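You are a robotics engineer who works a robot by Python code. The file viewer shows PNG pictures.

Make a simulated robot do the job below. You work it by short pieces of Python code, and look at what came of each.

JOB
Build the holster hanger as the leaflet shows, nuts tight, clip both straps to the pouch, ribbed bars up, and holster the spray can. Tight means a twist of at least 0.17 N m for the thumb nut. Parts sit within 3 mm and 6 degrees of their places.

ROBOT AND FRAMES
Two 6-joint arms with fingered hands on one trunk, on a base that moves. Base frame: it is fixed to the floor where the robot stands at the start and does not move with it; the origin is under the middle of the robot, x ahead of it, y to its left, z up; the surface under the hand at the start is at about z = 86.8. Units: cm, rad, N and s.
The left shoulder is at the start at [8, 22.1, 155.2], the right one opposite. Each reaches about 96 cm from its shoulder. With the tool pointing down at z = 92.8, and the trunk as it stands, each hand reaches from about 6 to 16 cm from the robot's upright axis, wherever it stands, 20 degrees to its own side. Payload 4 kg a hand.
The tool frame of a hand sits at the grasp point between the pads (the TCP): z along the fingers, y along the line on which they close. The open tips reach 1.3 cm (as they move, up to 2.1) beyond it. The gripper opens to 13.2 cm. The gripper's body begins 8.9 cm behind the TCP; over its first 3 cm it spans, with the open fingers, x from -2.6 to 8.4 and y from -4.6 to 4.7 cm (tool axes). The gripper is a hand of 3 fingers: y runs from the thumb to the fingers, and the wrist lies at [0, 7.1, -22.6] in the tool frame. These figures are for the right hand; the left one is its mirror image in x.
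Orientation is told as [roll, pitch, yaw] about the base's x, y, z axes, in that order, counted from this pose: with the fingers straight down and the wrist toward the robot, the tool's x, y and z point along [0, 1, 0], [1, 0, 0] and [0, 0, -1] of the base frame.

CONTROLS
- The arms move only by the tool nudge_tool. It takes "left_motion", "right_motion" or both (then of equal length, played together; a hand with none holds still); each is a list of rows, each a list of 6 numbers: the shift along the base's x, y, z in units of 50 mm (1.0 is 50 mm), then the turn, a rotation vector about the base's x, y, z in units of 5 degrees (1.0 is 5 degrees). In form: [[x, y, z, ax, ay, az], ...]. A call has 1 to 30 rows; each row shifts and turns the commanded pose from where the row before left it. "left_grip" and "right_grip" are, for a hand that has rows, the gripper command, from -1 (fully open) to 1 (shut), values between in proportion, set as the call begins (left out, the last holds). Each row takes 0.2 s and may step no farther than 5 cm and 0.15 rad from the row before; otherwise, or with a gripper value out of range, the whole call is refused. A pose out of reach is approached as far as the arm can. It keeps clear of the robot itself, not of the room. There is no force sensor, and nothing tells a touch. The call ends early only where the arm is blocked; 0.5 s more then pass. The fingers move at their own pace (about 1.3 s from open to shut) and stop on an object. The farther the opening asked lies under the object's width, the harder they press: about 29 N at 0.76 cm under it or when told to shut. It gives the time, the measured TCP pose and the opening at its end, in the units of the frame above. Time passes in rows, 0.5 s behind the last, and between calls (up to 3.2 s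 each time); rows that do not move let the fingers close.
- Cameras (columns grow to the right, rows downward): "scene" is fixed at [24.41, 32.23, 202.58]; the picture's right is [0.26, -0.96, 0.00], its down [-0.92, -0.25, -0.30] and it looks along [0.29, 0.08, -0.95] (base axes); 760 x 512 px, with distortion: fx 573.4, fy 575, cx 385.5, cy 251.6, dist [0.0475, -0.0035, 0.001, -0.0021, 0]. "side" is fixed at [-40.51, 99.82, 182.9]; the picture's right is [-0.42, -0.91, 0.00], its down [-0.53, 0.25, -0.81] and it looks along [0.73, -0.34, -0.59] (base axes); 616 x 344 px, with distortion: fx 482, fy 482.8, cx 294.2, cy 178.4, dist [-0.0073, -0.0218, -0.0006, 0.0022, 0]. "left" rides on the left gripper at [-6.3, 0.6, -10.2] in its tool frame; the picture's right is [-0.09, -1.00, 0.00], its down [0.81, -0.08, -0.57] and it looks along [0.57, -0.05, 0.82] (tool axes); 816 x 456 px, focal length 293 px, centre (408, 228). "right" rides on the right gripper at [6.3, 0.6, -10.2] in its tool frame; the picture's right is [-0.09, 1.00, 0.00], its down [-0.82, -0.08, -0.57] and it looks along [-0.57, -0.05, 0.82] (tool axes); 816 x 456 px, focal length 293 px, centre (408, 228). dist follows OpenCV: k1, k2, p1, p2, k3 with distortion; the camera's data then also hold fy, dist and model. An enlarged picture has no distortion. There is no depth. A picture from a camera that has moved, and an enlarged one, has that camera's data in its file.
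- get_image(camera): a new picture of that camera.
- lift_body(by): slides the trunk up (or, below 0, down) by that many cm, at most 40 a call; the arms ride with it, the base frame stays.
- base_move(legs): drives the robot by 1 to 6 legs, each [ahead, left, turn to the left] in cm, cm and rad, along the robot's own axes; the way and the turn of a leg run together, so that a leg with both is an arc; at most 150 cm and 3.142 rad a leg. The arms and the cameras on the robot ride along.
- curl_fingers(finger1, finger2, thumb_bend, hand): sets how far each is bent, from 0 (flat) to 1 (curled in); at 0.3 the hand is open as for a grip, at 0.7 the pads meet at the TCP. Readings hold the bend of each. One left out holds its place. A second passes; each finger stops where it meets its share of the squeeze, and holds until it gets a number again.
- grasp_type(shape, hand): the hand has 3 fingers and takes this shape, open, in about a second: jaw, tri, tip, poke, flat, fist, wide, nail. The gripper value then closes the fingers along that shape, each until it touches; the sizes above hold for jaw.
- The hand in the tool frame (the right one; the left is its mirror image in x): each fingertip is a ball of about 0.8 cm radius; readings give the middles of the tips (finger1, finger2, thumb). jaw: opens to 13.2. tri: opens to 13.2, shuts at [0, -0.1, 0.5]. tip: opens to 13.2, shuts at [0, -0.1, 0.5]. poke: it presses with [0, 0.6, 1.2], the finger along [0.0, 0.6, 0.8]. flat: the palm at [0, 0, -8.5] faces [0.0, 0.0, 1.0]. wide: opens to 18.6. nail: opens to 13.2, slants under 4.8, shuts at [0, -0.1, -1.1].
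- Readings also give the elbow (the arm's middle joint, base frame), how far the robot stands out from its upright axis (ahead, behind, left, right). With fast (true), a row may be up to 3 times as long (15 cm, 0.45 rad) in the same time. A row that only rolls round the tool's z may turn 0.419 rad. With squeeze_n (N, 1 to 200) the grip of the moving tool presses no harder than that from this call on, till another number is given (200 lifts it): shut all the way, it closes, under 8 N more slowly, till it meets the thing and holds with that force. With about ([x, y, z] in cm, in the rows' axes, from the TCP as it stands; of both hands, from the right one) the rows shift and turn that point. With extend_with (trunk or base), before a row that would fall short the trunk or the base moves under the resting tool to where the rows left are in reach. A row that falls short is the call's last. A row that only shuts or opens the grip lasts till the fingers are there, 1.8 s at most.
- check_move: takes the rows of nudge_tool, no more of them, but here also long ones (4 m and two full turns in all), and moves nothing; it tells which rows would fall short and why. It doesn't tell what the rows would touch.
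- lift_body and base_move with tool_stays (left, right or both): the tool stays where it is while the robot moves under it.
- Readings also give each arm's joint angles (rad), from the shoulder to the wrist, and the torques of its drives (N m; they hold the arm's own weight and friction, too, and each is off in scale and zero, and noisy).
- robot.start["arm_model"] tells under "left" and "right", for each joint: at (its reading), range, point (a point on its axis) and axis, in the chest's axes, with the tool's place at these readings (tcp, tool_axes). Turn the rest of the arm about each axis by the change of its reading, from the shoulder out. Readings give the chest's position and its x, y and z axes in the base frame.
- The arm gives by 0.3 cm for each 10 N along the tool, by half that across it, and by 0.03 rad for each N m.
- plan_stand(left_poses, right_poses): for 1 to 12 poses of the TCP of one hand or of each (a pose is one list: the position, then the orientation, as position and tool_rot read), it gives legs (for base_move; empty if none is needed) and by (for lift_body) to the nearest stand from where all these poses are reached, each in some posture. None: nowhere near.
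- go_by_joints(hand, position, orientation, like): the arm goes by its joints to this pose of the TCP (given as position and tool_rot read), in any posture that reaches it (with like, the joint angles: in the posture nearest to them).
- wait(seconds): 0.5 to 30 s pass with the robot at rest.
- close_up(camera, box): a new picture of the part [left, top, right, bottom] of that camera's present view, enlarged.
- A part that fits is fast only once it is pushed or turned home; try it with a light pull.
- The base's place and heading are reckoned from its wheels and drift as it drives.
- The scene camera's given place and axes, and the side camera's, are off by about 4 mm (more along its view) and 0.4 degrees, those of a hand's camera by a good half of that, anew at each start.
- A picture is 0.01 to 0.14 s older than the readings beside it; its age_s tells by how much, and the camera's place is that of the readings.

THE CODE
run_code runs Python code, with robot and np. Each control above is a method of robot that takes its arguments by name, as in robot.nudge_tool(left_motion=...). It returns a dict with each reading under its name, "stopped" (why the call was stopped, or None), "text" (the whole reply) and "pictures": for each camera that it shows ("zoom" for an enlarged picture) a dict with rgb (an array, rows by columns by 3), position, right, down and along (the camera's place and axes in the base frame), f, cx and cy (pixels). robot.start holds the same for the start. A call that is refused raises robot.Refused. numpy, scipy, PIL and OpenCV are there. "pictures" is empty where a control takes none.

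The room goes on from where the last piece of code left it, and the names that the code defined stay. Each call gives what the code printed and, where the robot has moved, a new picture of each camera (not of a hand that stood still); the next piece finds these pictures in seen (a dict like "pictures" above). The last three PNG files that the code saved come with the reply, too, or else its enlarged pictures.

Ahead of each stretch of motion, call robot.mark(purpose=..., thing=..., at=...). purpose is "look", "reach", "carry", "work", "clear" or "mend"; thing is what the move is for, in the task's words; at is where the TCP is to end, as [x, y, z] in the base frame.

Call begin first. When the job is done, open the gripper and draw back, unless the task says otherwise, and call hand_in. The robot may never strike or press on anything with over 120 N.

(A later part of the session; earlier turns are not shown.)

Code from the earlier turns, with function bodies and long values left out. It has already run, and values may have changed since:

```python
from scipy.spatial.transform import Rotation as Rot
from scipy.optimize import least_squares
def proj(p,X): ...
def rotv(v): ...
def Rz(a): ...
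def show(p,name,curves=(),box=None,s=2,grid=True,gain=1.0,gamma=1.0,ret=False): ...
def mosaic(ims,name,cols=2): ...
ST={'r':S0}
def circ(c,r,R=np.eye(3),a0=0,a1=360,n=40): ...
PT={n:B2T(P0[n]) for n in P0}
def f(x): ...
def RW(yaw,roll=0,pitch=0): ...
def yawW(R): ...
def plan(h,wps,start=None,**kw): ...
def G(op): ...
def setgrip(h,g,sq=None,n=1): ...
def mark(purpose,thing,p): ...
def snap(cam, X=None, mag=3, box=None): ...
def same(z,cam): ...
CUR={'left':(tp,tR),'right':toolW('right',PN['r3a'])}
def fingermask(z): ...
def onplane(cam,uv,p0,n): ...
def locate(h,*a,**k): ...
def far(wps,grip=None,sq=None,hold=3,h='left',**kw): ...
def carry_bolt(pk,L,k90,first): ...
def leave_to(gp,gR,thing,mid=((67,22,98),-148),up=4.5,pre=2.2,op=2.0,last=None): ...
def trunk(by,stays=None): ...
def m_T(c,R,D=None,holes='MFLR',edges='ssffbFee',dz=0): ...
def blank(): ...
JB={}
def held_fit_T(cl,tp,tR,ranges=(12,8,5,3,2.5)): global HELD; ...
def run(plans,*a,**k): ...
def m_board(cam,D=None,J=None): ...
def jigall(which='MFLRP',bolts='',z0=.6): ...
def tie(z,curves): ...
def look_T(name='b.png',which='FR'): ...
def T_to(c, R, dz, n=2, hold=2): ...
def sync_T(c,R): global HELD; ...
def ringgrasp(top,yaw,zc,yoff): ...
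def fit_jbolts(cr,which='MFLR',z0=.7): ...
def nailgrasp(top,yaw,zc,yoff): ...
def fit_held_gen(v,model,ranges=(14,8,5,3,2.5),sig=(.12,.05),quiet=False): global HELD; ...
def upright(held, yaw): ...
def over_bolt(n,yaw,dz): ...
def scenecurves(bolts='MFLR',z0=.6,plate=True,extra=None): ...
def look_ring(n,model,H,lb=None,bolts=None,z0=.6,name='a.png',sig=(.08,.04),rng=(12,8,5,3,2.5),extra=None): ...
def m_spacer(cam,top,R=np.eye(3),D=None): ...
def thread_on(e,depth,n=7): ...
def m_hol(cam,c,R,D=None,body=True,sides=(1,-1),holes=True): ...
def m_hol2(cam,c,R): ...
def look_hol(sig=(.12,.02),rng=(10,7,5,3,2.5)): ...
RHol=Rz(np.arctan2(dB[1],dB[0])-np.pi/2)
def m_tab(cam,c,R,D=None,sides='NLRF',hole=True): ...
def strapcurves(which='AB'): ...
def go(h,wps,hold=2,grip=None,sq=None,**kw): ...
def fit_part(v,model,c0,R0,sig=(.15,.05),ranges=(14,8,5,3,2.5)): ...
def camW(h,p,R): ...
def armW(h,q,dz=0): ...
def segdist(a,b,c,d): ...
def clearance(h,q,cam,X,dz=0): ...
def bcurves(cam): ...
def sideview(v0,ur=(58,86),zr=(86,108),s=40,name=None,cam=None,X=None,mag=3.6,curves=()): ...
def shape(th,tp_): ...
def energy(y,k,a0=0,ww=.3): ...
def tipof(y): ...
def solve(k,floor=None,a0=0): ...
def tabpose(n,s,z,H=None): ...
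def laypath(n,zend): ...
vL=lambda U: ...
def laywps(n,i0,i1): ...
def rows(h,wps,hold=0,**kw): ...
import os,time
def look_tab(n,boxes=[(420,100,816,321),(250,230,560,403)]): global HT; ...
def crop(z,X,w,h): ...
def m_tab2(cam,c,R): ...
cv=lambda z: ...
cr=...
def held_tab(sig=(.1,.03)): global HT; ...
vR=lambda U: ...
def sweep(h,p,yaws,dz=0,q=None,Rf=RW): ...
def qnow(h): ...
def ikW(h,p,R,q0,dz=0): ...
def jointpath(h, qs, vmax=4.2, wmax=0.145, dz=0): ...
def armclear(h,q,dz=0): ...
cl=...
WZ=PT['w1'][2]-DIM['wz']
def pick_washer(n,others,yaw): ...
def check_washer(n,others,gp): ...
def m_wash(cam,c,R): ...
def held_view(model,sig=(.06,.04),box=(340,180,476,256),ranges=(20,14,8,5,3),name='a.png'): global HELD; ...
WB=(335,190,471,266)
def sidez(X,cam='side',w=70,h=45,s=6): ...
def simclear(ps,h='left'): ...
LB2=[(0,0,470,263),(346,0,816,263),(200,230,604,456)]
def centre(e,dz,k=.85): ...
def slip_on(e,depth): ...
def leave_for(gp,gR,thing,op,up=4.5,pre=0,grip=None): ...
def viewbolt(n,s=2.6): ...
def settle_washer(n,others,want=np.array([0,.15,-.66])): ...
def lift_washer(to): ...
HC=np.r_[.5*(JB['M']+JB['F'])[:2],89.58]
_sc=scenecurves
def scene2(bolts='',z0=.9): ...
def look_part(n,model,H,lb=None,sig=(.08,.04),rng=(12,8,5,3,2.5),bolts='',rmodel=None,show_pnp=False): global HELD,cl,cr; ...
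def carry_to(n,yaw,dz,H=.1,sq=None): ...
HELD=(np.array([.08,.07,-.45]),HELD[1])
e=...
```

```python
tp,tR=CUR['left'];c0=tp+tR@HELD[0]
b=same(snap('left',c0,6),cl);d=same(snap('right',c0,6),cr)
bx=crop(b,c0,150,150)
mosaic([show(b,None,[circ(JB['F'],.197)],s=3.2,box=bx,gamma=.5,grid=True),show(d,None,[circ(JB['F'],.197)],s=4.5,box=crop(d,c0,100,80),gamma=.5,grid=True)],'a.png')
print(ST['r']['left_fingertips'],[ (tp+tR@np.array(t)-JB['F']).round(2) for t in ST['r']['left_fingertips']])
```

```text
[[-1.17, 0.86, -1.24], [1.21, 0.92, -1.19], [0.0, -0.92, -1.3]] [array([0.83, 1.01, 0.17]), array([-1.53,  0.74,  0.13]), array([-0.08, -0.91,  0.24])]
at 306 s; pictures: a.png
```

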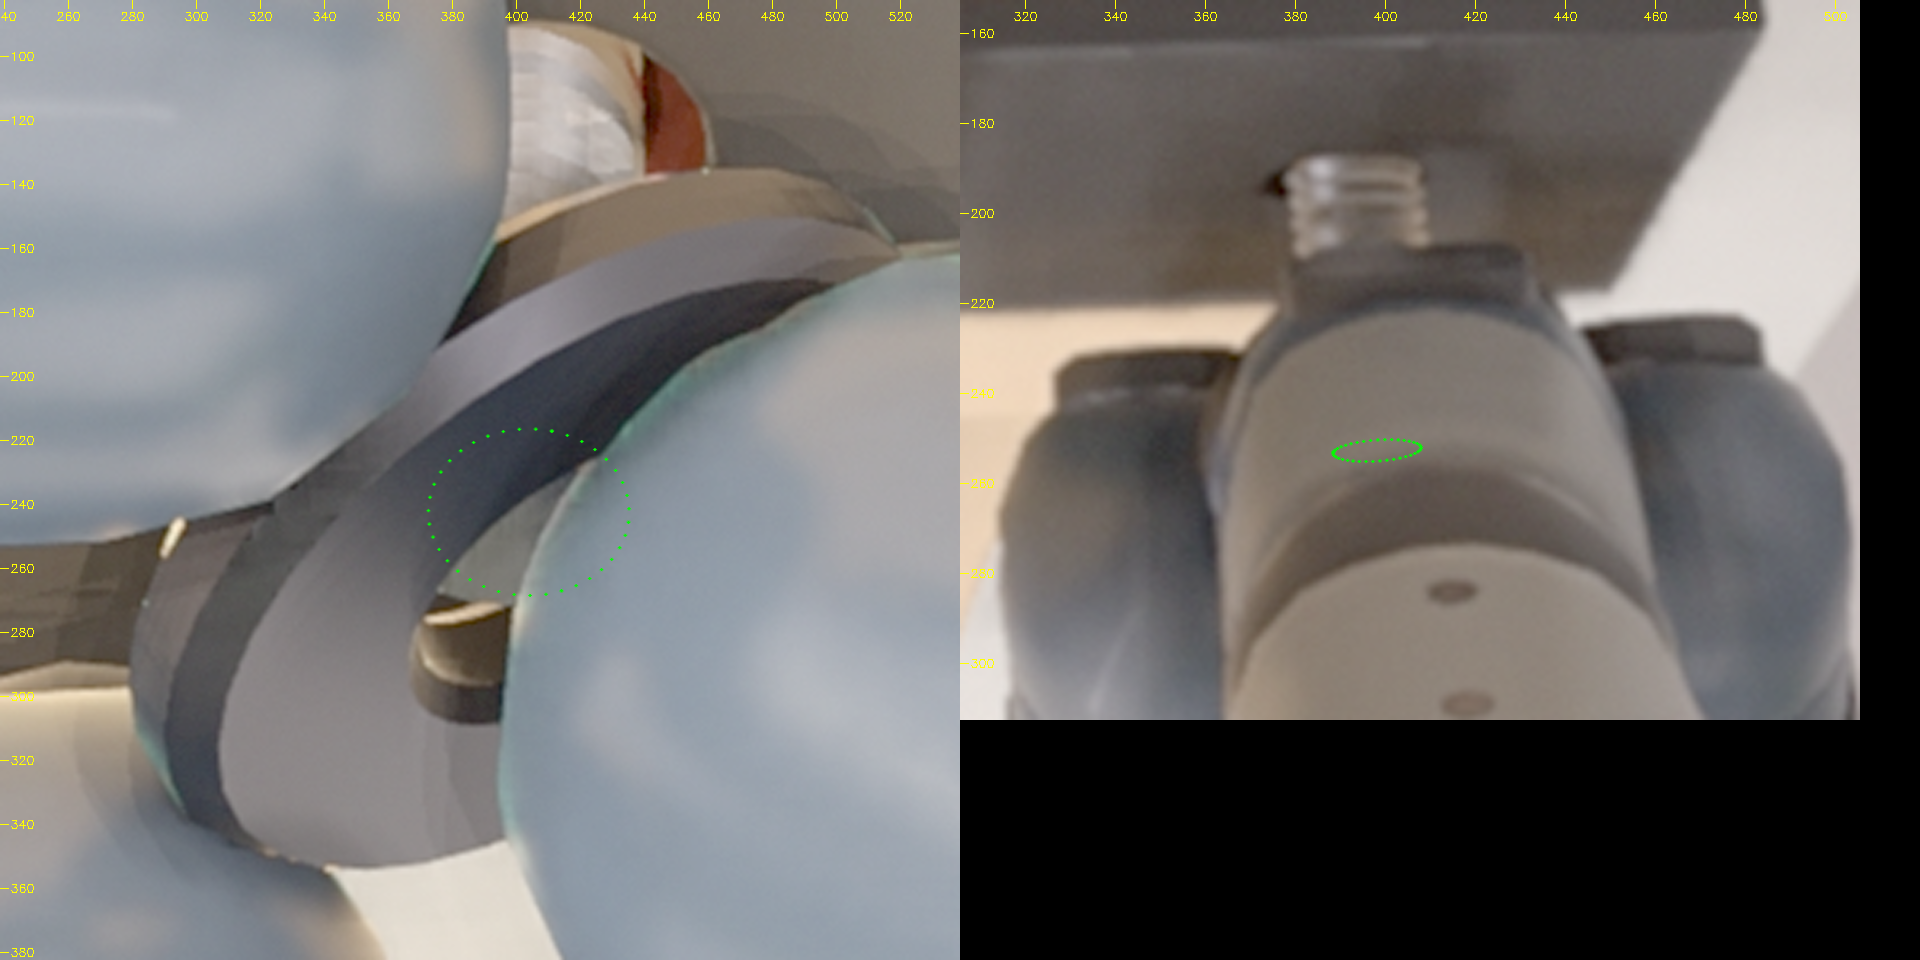

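```python
outer=[(497,172),(470,170),(440,176),(410,190),(380,209),(350,237),(325,268),(310,296),(307,320),(317,342)]
hole=[(424,226),(405,235),(386,251),(373,272),(367,290),(372,303),(388,308)]
def resid(x):
    c=c0+x[:3];R=rotv([x[3],x[4],0]);n=R[:,2];r=[]
    for pts,rad in((outer,.81),(hole,.39)):
        for uv in pts: r.append((np.linalg.norm(onplane(b,uv,c+n*.1,n)-c-n*.1)-rad)/.015)
    return np.r_[r,x[:3]/.25]
for x0 in([0,0,0,.5,-.4],[0,0,.2,.6,-.2],[0,0,0,.3,-.6]):
    s=least_squares(resid,x0);c=c0+s.x[:3];R=rotv([s.x[3],s.x[4],0]);print(round(s.cost,1),c-JB['F'],R[:,2],np.degrees(np.arccos(R[2,2])).round(0),'tip in washer',R.T@(JB['F']-c))
mosaic([show(b,None,[circ(JB['F'],.197),circ(c+R[:,2]*.1,.81,R),circ(c+R[:,2]*.1,.39,R),circ(c-R[:,2]*.1,.39,R),circ(c-R[:,2]*.1,.895,R)],s=2.6,box=bx,gamma=.5,grid=False),show(d,None,[circ(JB['F'],.197),circ(c,.895,R)],s=4.5,box=crop(d,c0,100,80),gamma=.5,grid=False)],'a.png')
```

```text
2.6 [-0.181 -0.081 -0.167] [-0.153 -0.575  0.804] 37.0 tip in washer [0.2   0.153 0.059]
2.6 [-0.181 -0.081 -0.167] [-0.153 -0.575  0.804] 37.0 tip in washer [0.2   0.153 0.059]
2.6 [-0.181 -0.081 -0.167] [-0.153 -0.575  0.804] 37.0 tip in washer [0.2   0.153 0.059]
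at 306 s; pictures: a.png
```

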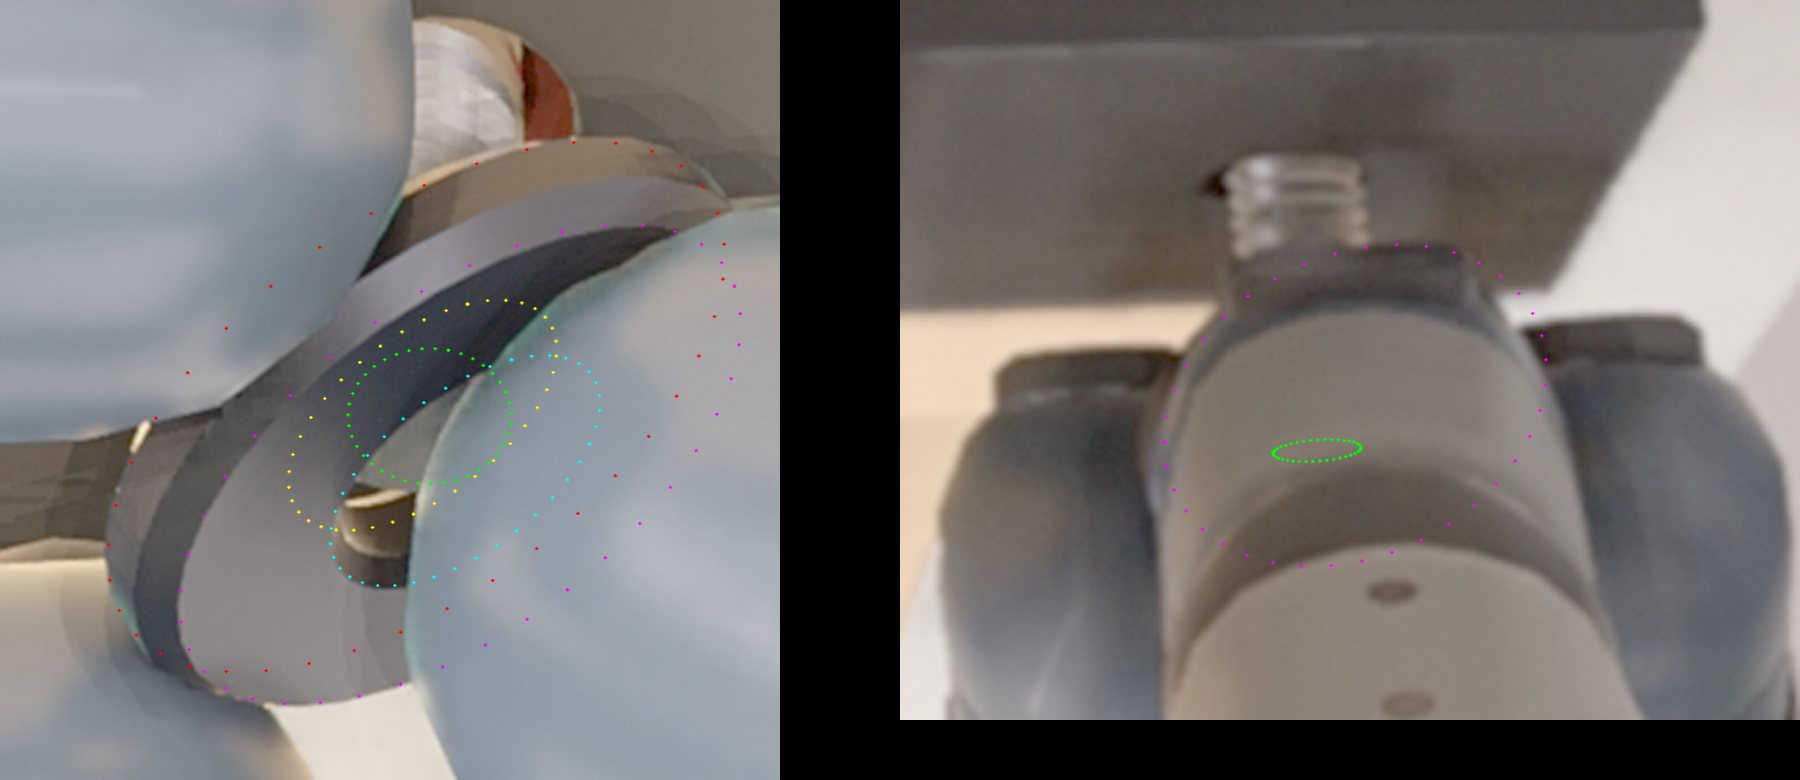

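```python
tp,tR=CUR['left'];cw=JB['F']+[-.09,-.08,0];nw=R[:,2].copy();ax=np.cross(nw,[0,0,1]);ax/=np.linalg.norm(ax)
mark('mend','washer',tp)
wps=[]
for k in(.15,.4,.7,.92,1):
    W=rotv(ax*np.radians(18)*k);wps.append((cw+W@(tp-cw)+np.array([.08,.04,0])*k,W@tR))
HELD=(tR.T@(cw-tp),tR.T@R)
rows('left',wps,hold=1)
cl=locate('left',LB2,scene2('',1.7),mask=True,ranges=(10,7,5,3,2.5))[0]
tp,tR=CUR['left'];c0=tp+tR@HELD[0];Rw=tR@HELD[1];print(c0-JB['F'],Rw[:,2])
b=same(snap('left',c0,6),cl);d=same(snap('right',c0,6),cr)
mosaic([show(b,None,[circ(JB['F'],.197),circ(c0+Rw[:,2]*.1,.81,Rw),circ(c0+Rw[:,2]*.1,.39,Rw)],s=3.2,box=crop(b,c0,150,150),gamma=.5,grid=True),show(d,None,[circ(JB['F'],.197),circ(c0,.895,Rw)],s=4.5,box=crop(d,c0,100,80),gamma=.5,grid=True)],'a.png')
```

```text
left at [55.16 -9.53 89.83] yaw 98.8 off [-0.08 -0.07  0.03] [ 0.09 -0.24 -0.22] open 0.27 t 307.1 chest z 139.41
fit ['55/404 med 0.56', '68/404 med 0.27', '4/404 med 1.14']
left pnp d [-0.01  0.13 -0.19] [-0.29  0.04  0.19] sd [0.01 0.01 0.01] tool [55.224 -9.59  89.731] yaw 99.00 tilt [ -4.74 -17.68] vs CUR [-0.02 -0.13 -0.07]
   actual-cmd [-0.08  0.51 -0.02] [-0.51  0.04 -0.17]
[-0.028 -0.167 -0.071] [-0.083 -0.304  0.949]
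at 307 s; pictures: scene, left, side, b.png, a.png
```

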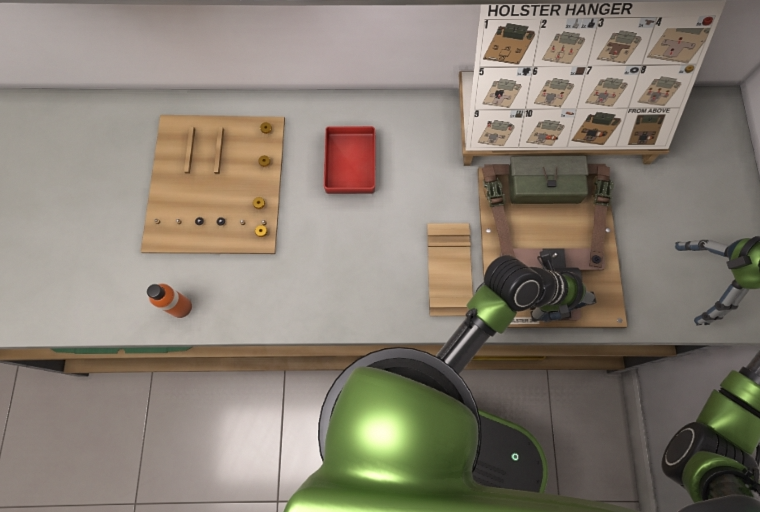

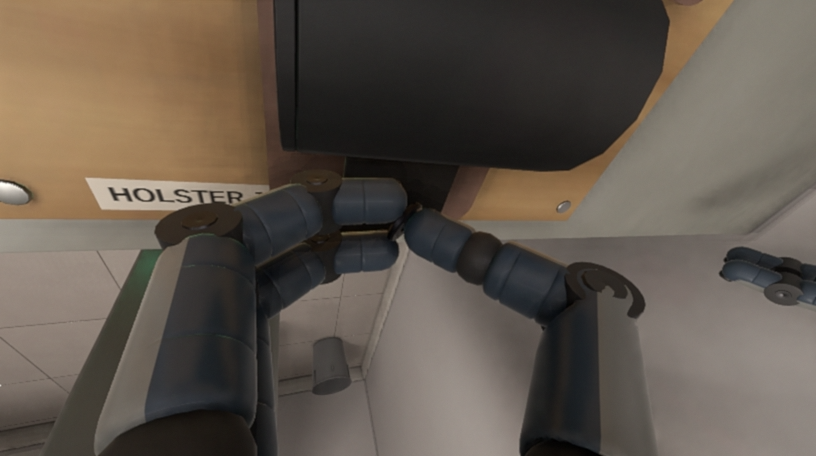

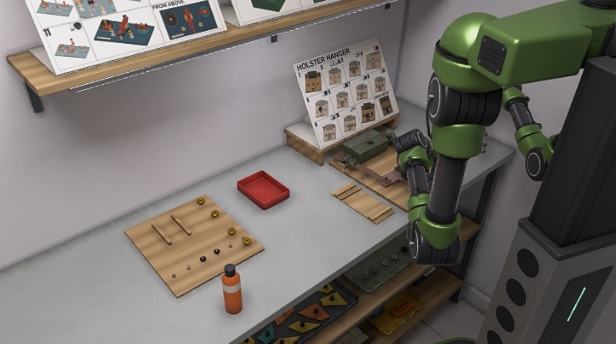

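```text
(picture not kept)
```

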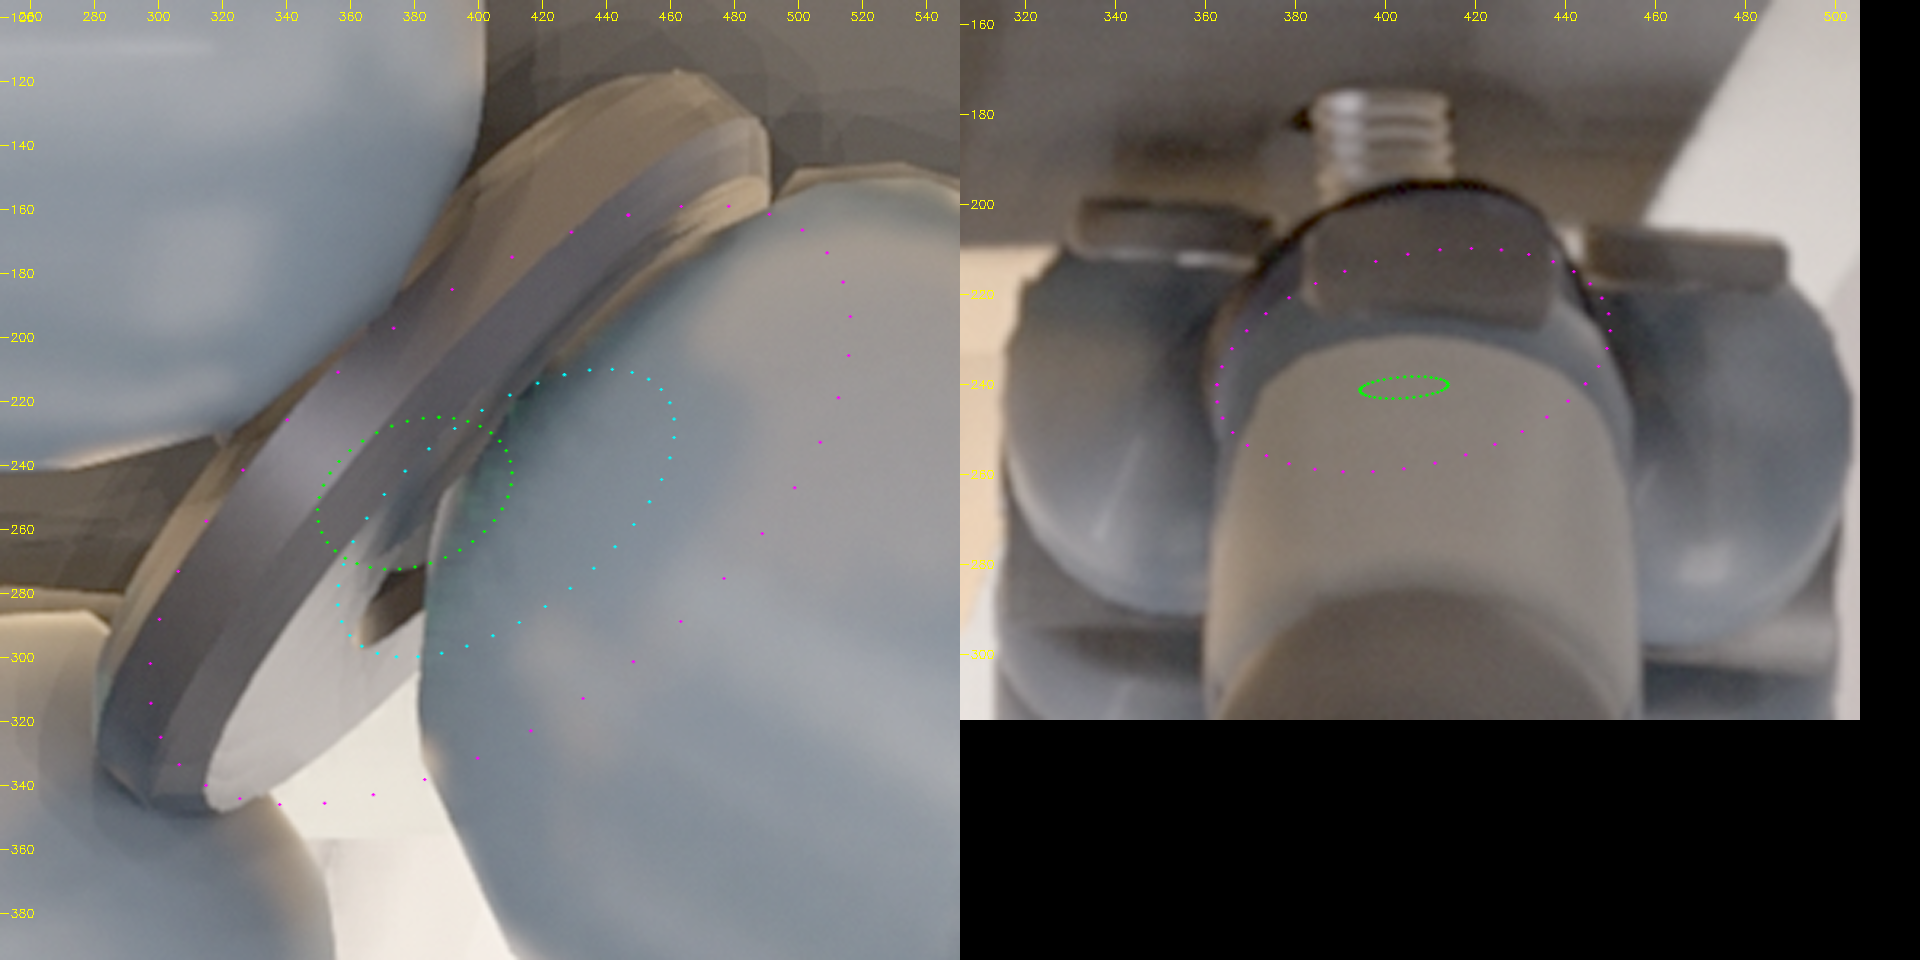

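```python
outer=[(488,150),(470,157),(440,183),(410,213),(380,246),(350,281),(328,311),(316,335),(320,347),(335,342),(360,322),(380,303)]
hole=[(372,272),(363,291),(366,297),(380,288)]
silh=[(462,117),(440,121),(420,134),(400,151)]
def resid(x):
    c=c0+x[:3];R=rotv([x[3],x[4],0]);n=R[:,2];r=[]
    for pts,rad,h in((outer,.81,.1),(hole,.39,.1),(silh,.895,-.1)):
        P=proj(b,circ(c+n*h,rad,R,n=600))
        for uv in pts: r.append(np.linalg.norm(P-uv,axis=1).min()/1.5)
    P=proj(d,np.vstack([circ(c-n*.1,.895,R,n=400),circ(c+n*.03,.895,R,n=400)]))
    r.append((P[:,1].min()-194.5)/1);r.append((P[:,0].min()-360)/1.5)
    return np.r_[r,x[:3]/.25]
for x0 in([0,0,0,.7,-.2],[0,0,.1,.6,-.2]):
    s=least_squares(resid,x0,diff_step=None,x_scale=.1,method='trf');c=c0+s.x[:3];R=rotv([s.x[3],s.x[4],0]);print(round(s.cost,1),c-JB['F'],R[:,2],np.degrees(np.arccos(R[2,2])).round(0),'tip in washer',R.T@(JB['F']-c))
print(ST['r']['left_fingertips'],[ (tp+tR@np.array(t)-JB['F']).round(2) for t in ST['r']['left_fingertips']])
cv=[circ(JB['F'],.197),circ(c+R[:,2]*.1,.81,R),circ(c+R[:,2]*.1,.39,R),circ(c-R[:,2]*.1,.895,R)]
mosaic([show(b,None,cv,s=2.4,box=crop(b,c0,150,150),gamma=.5,grid=False),show(d,None,cv,s=4.5,box=crop(d,c0,100,80),gamma=.5,grid=False)],'a.png')
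```

```text
61.4 [ 0.035 -0.077 -0.066] [-0.192 -0.644  0.74 ] 42.0 tip in washer [-0.027  0.104  0.006]
79.2 [ 0.034 -0.059 -0.068] [-0.182 -0.671  0.718] 44.0 tip in washer [-0.026  0.091  0.015]
[[-1.27, 0.71, -1.26], [1.21, 0.92, -1.19], [0.0, -0.92, -1.3]] [array([ 1.01,  0.79, -0.26]), array([-1.47,  0.67, -0.08]), array([ 0.01, -0.89,  0.41])]
at 307 s; pictures: a.png
```

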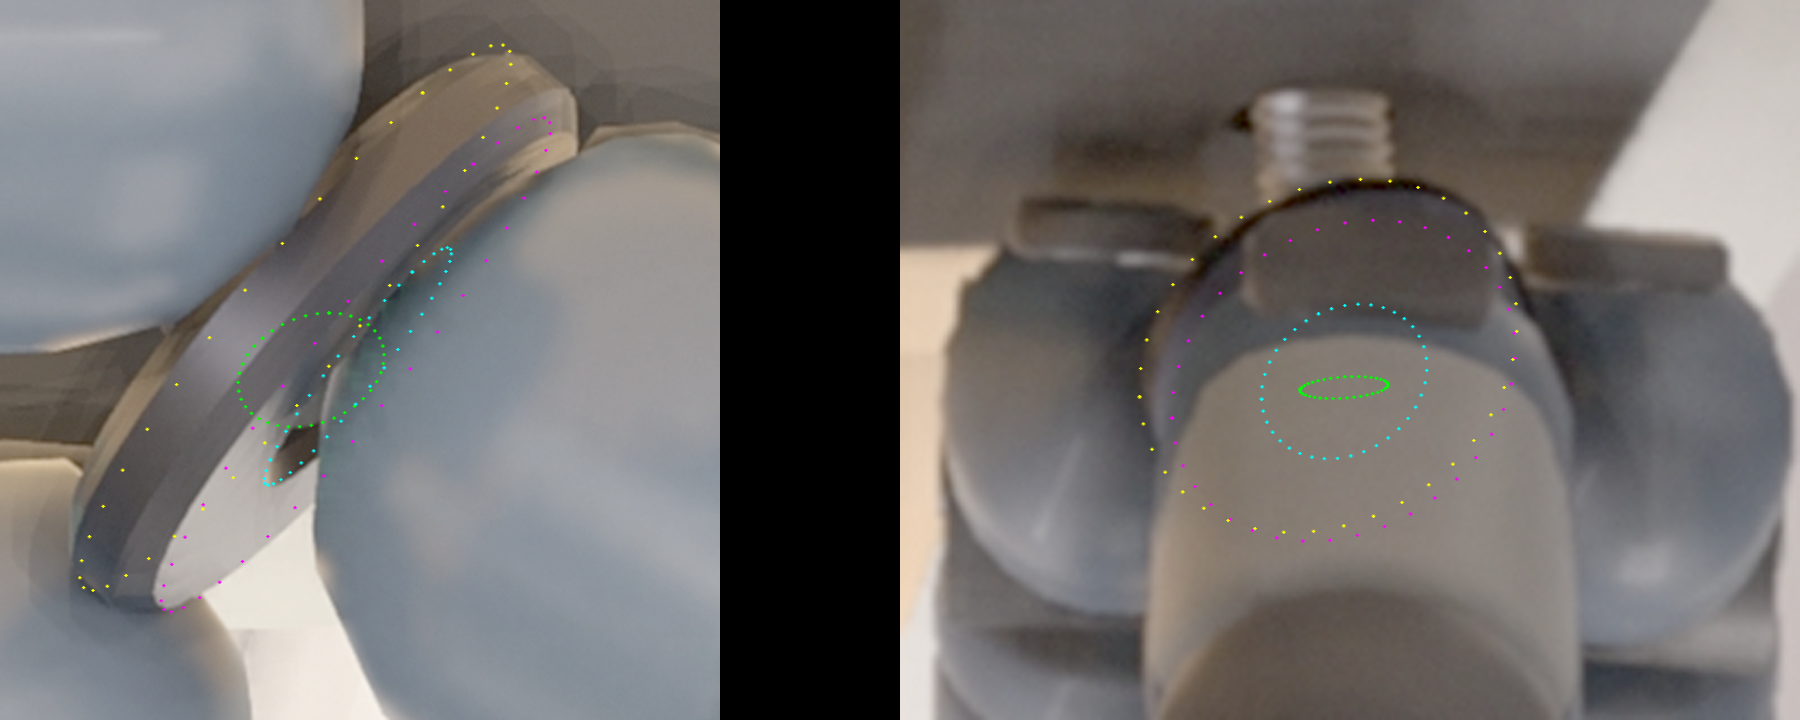

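```python
setgrip('left',G(1.5),sq=5)
def twoview(n,dz=-.5):
    X=JB[n]+[0,0,dz];b=snap('left',X,6);d=snap('right',X,6)
    mosaic([show(b,None,[],s=2.2,box=crop(b,X,200,150),gamma=.5,grid=False),show(d,None,[],s=4,box=crop(d,X,120,85),gamma=.5,grid=False)],'a.png')
twoview('F')
```

```text
left open 1.44 [[-1.27, 1.5, -1.12], [1.24, 1.5, -1.0], [-0.01, -1.72, -1.2]] [0.71, 0.71, 0.51]
at 308 s; pictures: scene, left, side, a.png
```

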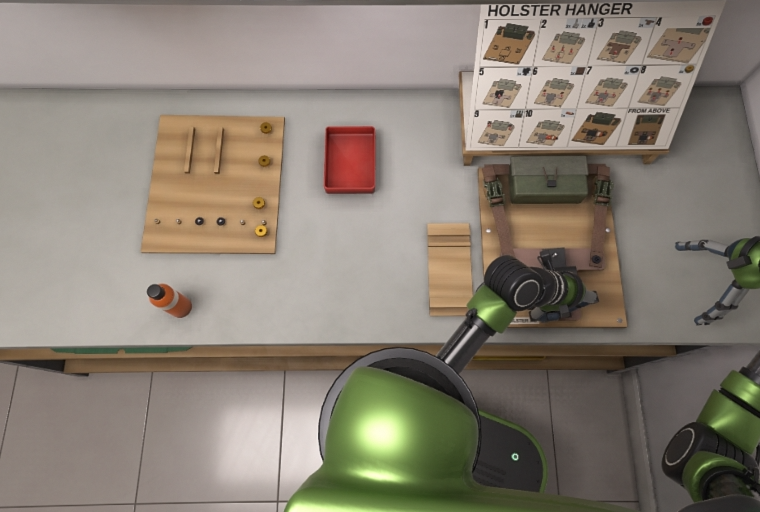

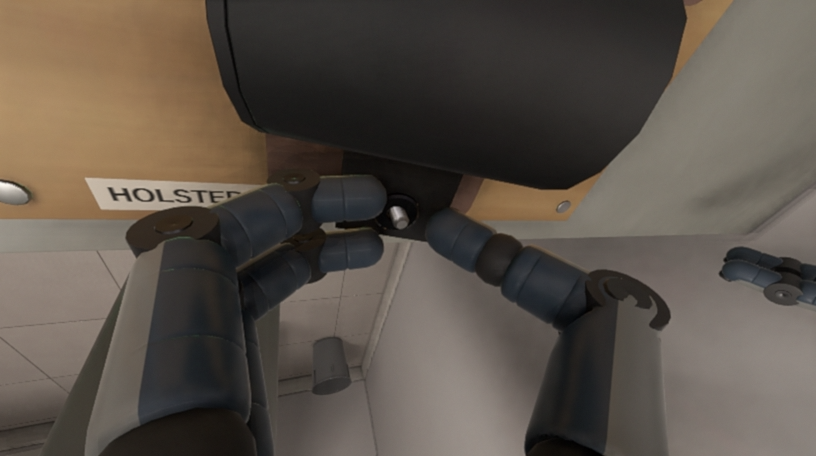

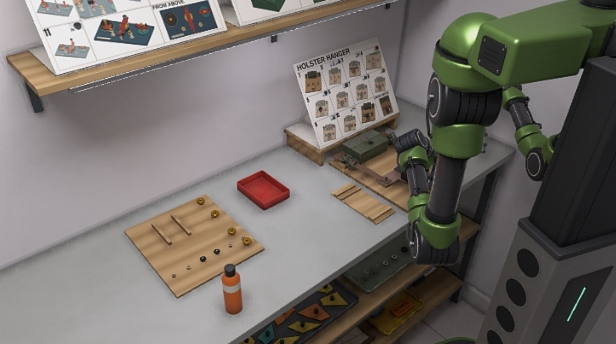

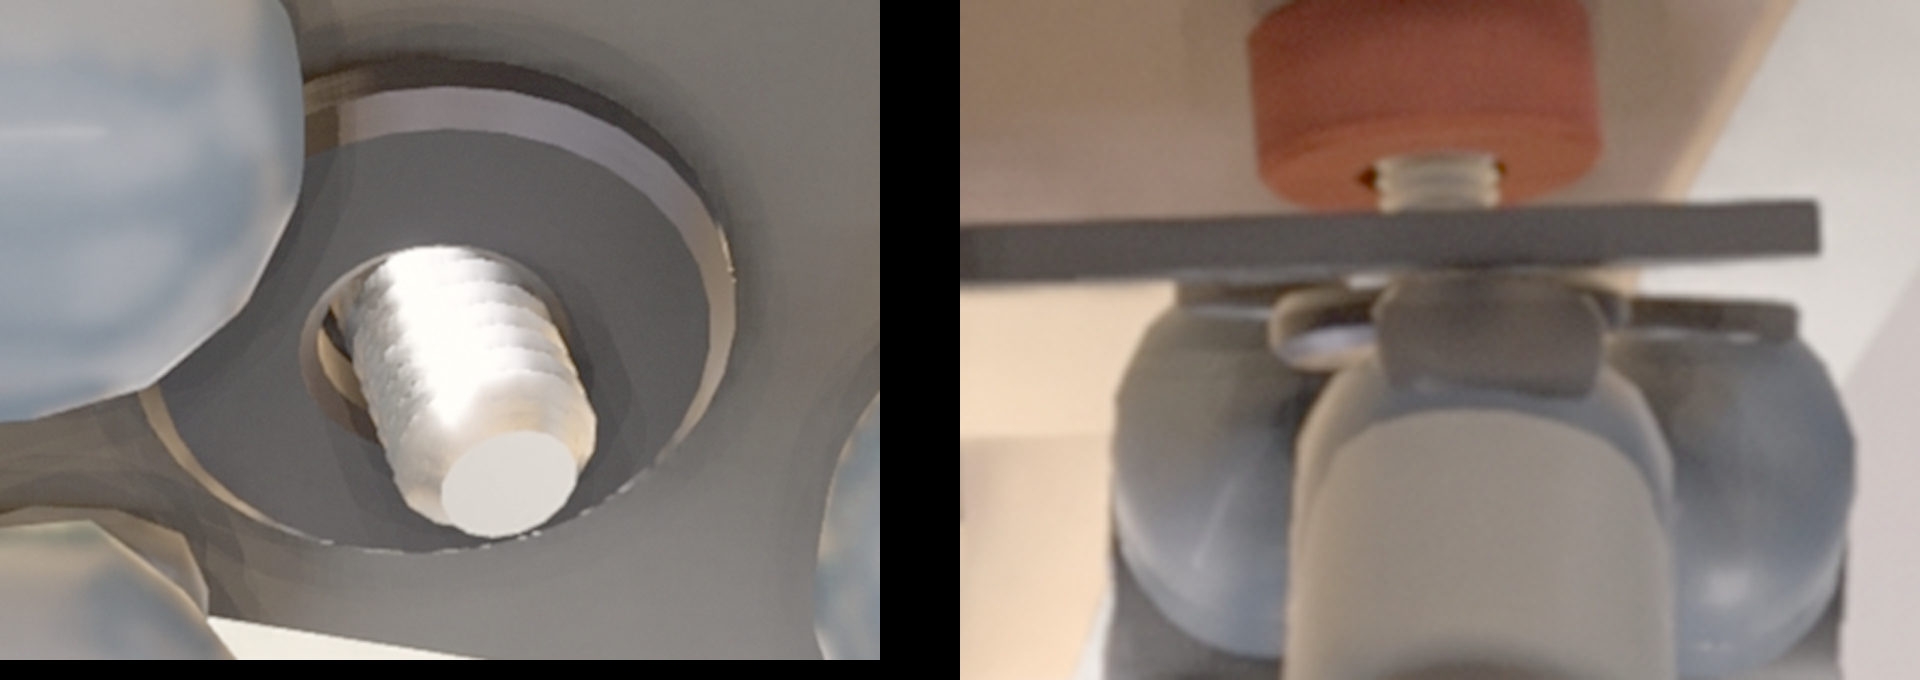

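```python
tp,tR=CUR['left']
mark('clear','washer',tp+[0,0,3])
R1=RW(98)
sl=lambda k:rotv(Rot.from_matrix(R1@tR.T).as_rotvec()*k)@tR
rows('left',[(tp+[0,0,z],sl(k)) for z,k in((.2,0),(.5,.05),(.9,.2),(1.5,.45),(2.3,.75),(3.2,1))])
twoview('F')
a=snap('right',HC,3.6);mosaic([show(a,None,m_hol(a,HC,RHol,holes=False),s=1.5,gamma=.6,grid=False)],'d.png')
```

```text
left at [55.33 -9.65 93.01] yaw 98.1 off [ 0.11 -0.06  0.08] [ 0.33 -0.3   0.12] open 1.45 t 309.9 chest z 139.41
at 310 s; pictures: scene, left, side, a.png, d.png
```

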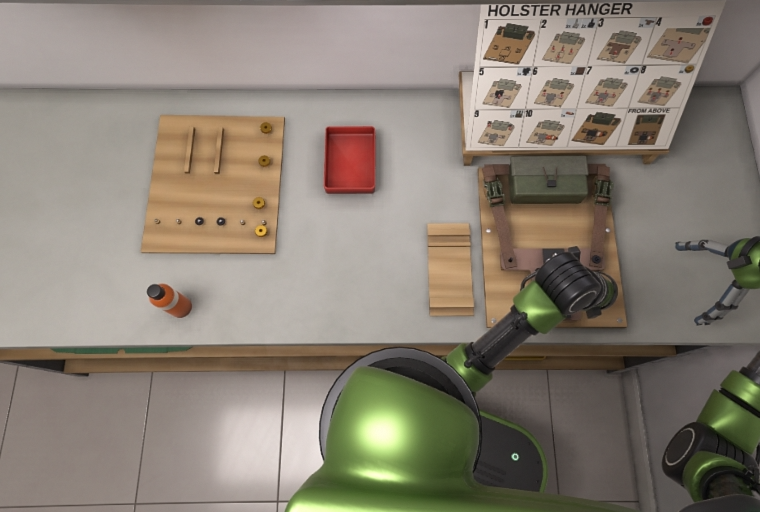

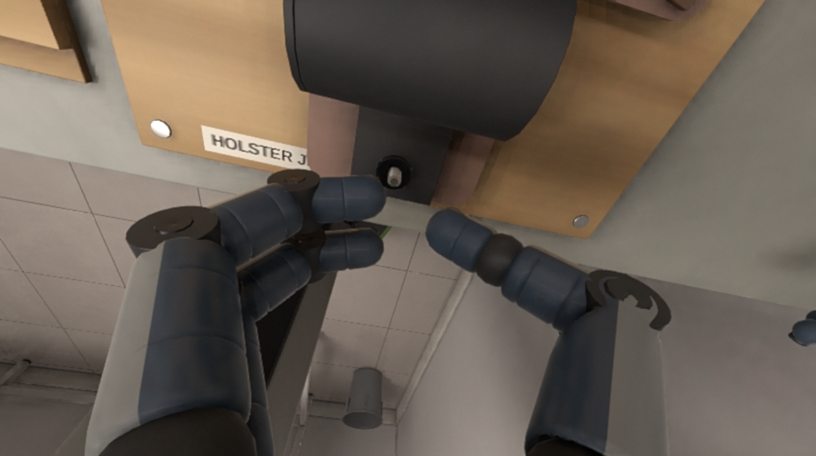

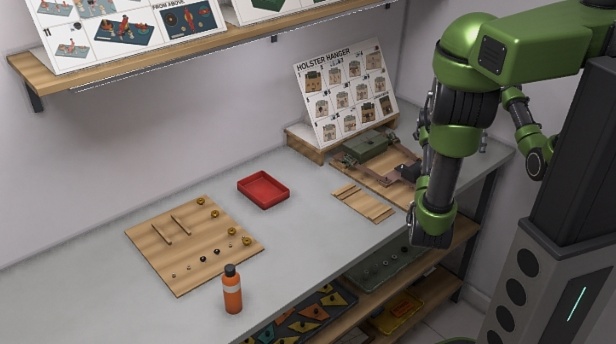

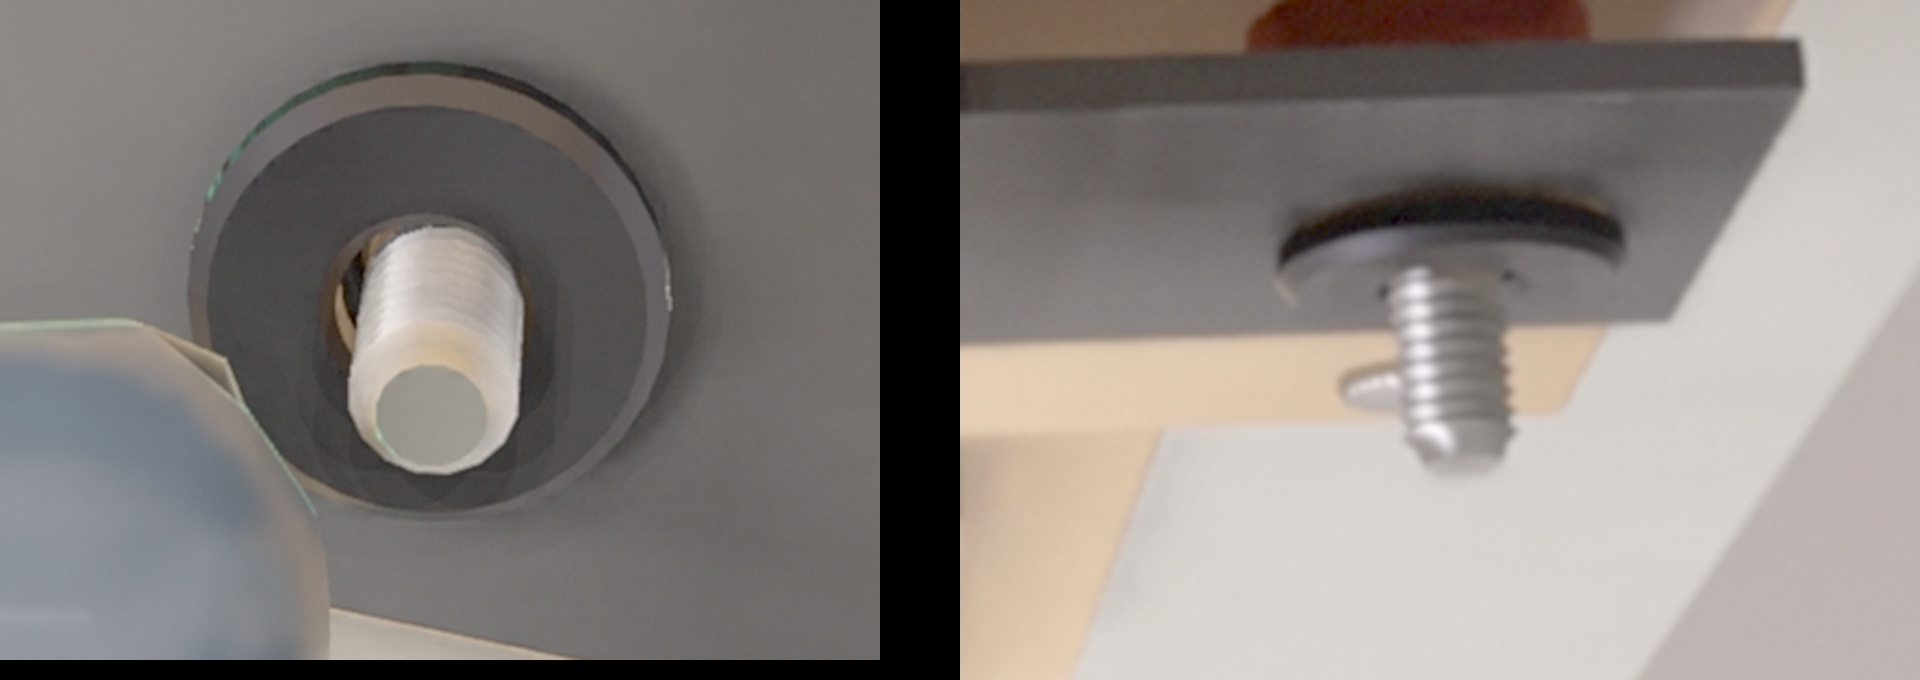

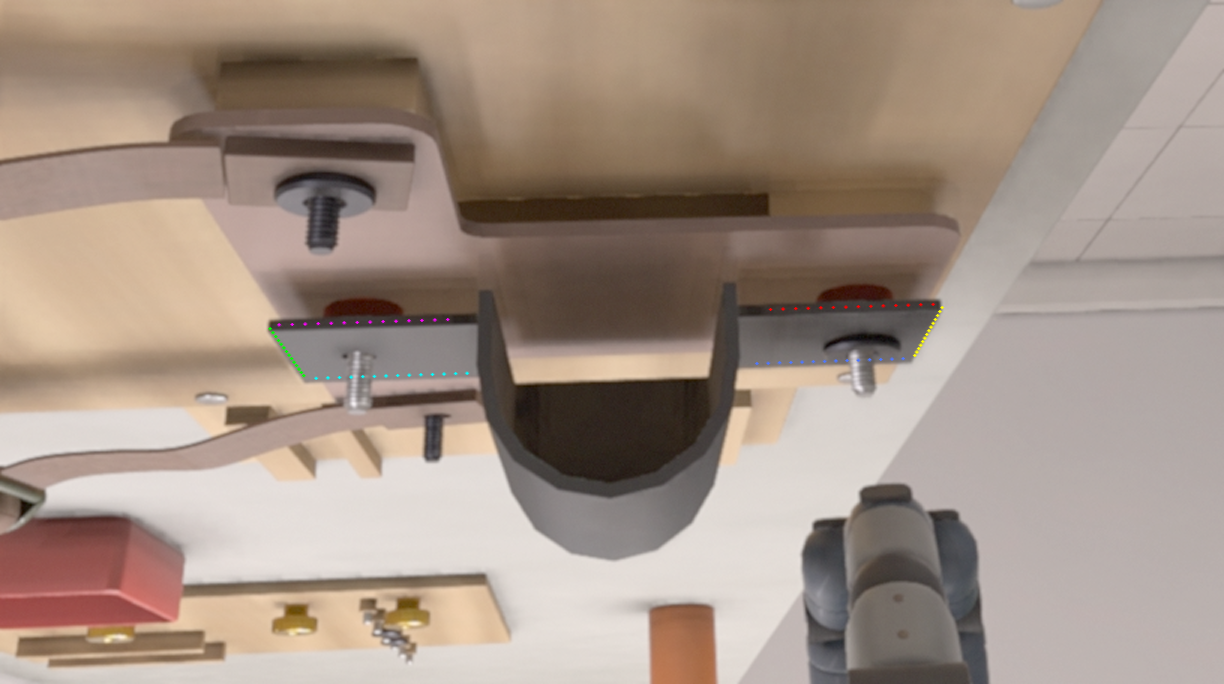

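```python
def fetch_washer(n,others,to,op=2.5,up=4.5):
    global HELD
    gp,gR=nailgrasp(PT[n],184,87.81+.36-.12,.13)
    if op: leave_for(gp,gR,'washer',op,up=up)
    else:
        tp,tR=CUR['left'];mark('reach','washer',gp)
        wps=[(tp+[0,2,2.8],tR),(np.array([66,30,96.5]),RW(141)),(gp+[-.5,-4,6.5],Rz(-.06)@gR),(gp+[0,0,3],gR),(gp,gR)]
        m_=simclear(plan('left',wps)[0]);assert m_[0]>.03 and m_[1]>2;far(wps,grip=G(2.5))
    check_washer(n,others,gp)
    tp,tR=CUR['left'];HELD=(tR.T@(np.r_[PT[n][:2],WZ]-tp),tR.T@np.eye(3));held_view(m_wash,box=WB,sig=(.05,.03))
    if settle_washer(n,others,want=np.array([0,.15,-.7])): lift_washer(to);return True
fetch_washer('w3',['w4','n1','n2','n3'],'M',op=None)
```

```text
min margin 0.17, can clearance 6.3, elbow z 101.8
left at [75.42 64.92 86.83] yaw -176.1 off [ 0.14  0.03 -0.11] [ 0.28  0.19 -0.12] open 2.38 t 315.8 chest z 139.51
fit ['40/212 med 0.19', '99/212 med 0.33']
left pnp d [-0.22  0.15 -0.25] [-0.28 -0.04  0.13] sd [0.01 0.   0.02] tool [75.318 64.871 86.701] yaw -175.94 tilt [ 0.34 -0.4 ] vs CUR [-0.1  -0.05 -0.13]
   actual-cmd [-0.04  0.5  -0.26] [-0.26 -0.35 -0.15]
off [-0.045  0.08  -0.249] washer in tool [ 0.09   0.085 -1.011] [[-1.25, 2.01, -0.92], [1.16, 2.0, -1.01], [0.05, -2.24, -1.15]]
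fit ['57/78 med 0.42']
part at [75.427 64.681 87.878] rot [ 1.3  0.2 -0.1] moved [-0.     0.004 -0.05 ]
in tool [ 0.086  0.086 -0.96 ] axis [ 0.004 -0.022  1.   ] open 2.38
need [ 0.088 -0.065 -0.285]
left at [75.5  64.88 87.25] yaw -176.1 off [0.12 0.08 0.26] [ 0.42  0.11 -0.16] open 2.38 t 316.7 chest z 139.51
fit ['49/212 med 0.21', '105/212 med 0.34']
left pnp d [-0.16  0.12 -0.14] [-0.39 -0.1   0.12] sd [0.01 0.   0.02] tool [75.346 64.806 87.087] yaw -175.99 tilt [ 0.29 -0.44] vs CUR [-0.03  0.01  0.1 ]
   actual-cmd [-0.08  0.5  -0.16] [-0.31 -0.3  -0.2 ]
off [ 0.028 -0.066  0.386] washer in tool [ 0.021  0.111 -0.625] [[-1.25, 2.01, -0.92], [1.16, 2.0, -1.01], [0.05, -2.24, -1.15]]
fit ['66/78 med 0.37']
part at [75.359 64.726 87.744] rot [ 1.1  0.3 -0.1] moved [ 0.001 -0.002 -0.06 ]
in tool [ 0.023  0.111 -0.565] axis [ 0.005 -0.02   1.   ] open 2.38
need [ 0.022 -0.039  0.105]
left at [75.5  64.86 87.24] yaw -176.1 off [0.12 0.07 0.26] [ 0.46  0.06 -0.11] open 2.38 t 317.1 chest z 139.51
fit ['25/212 med 1.01', '89/212 med 0.44']
left pnp d [-0.14  0.03  0.09] [ 0.23 -0.02  0.14] sd [0.01 0.   0.02] tool [75.352 64.795 87.227] yaw -175.96 tilt [0.21 0.17] vs CUR [-0.03  0.01  0.25]
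   actual-cmd [-0.11  0.51  0.09] [ 0.31 -0.22 -0.16]
off [ 0.006 -0.01   0.141] washer in tool [ 0.003  0.117 -0.484] [[-1.25, 2.01, -0.92], [1.16, 2.0, -1.01], [0.05, -2.24, -1.15]]
fit ['59/78 med 0.25']
part at [75.356 64.696 87.71 ] rot [ 0.8  0.3 -0.1] moved [ 0.    -0.017  0.067]
in tool [ 0.02   0.118 -0.552] axis [ 0.005 -0.013  1.   ] open 2.38
need [ 0.012 -0.033  0.182]
at 317 s; pictures: scene, left, side, a.png
```

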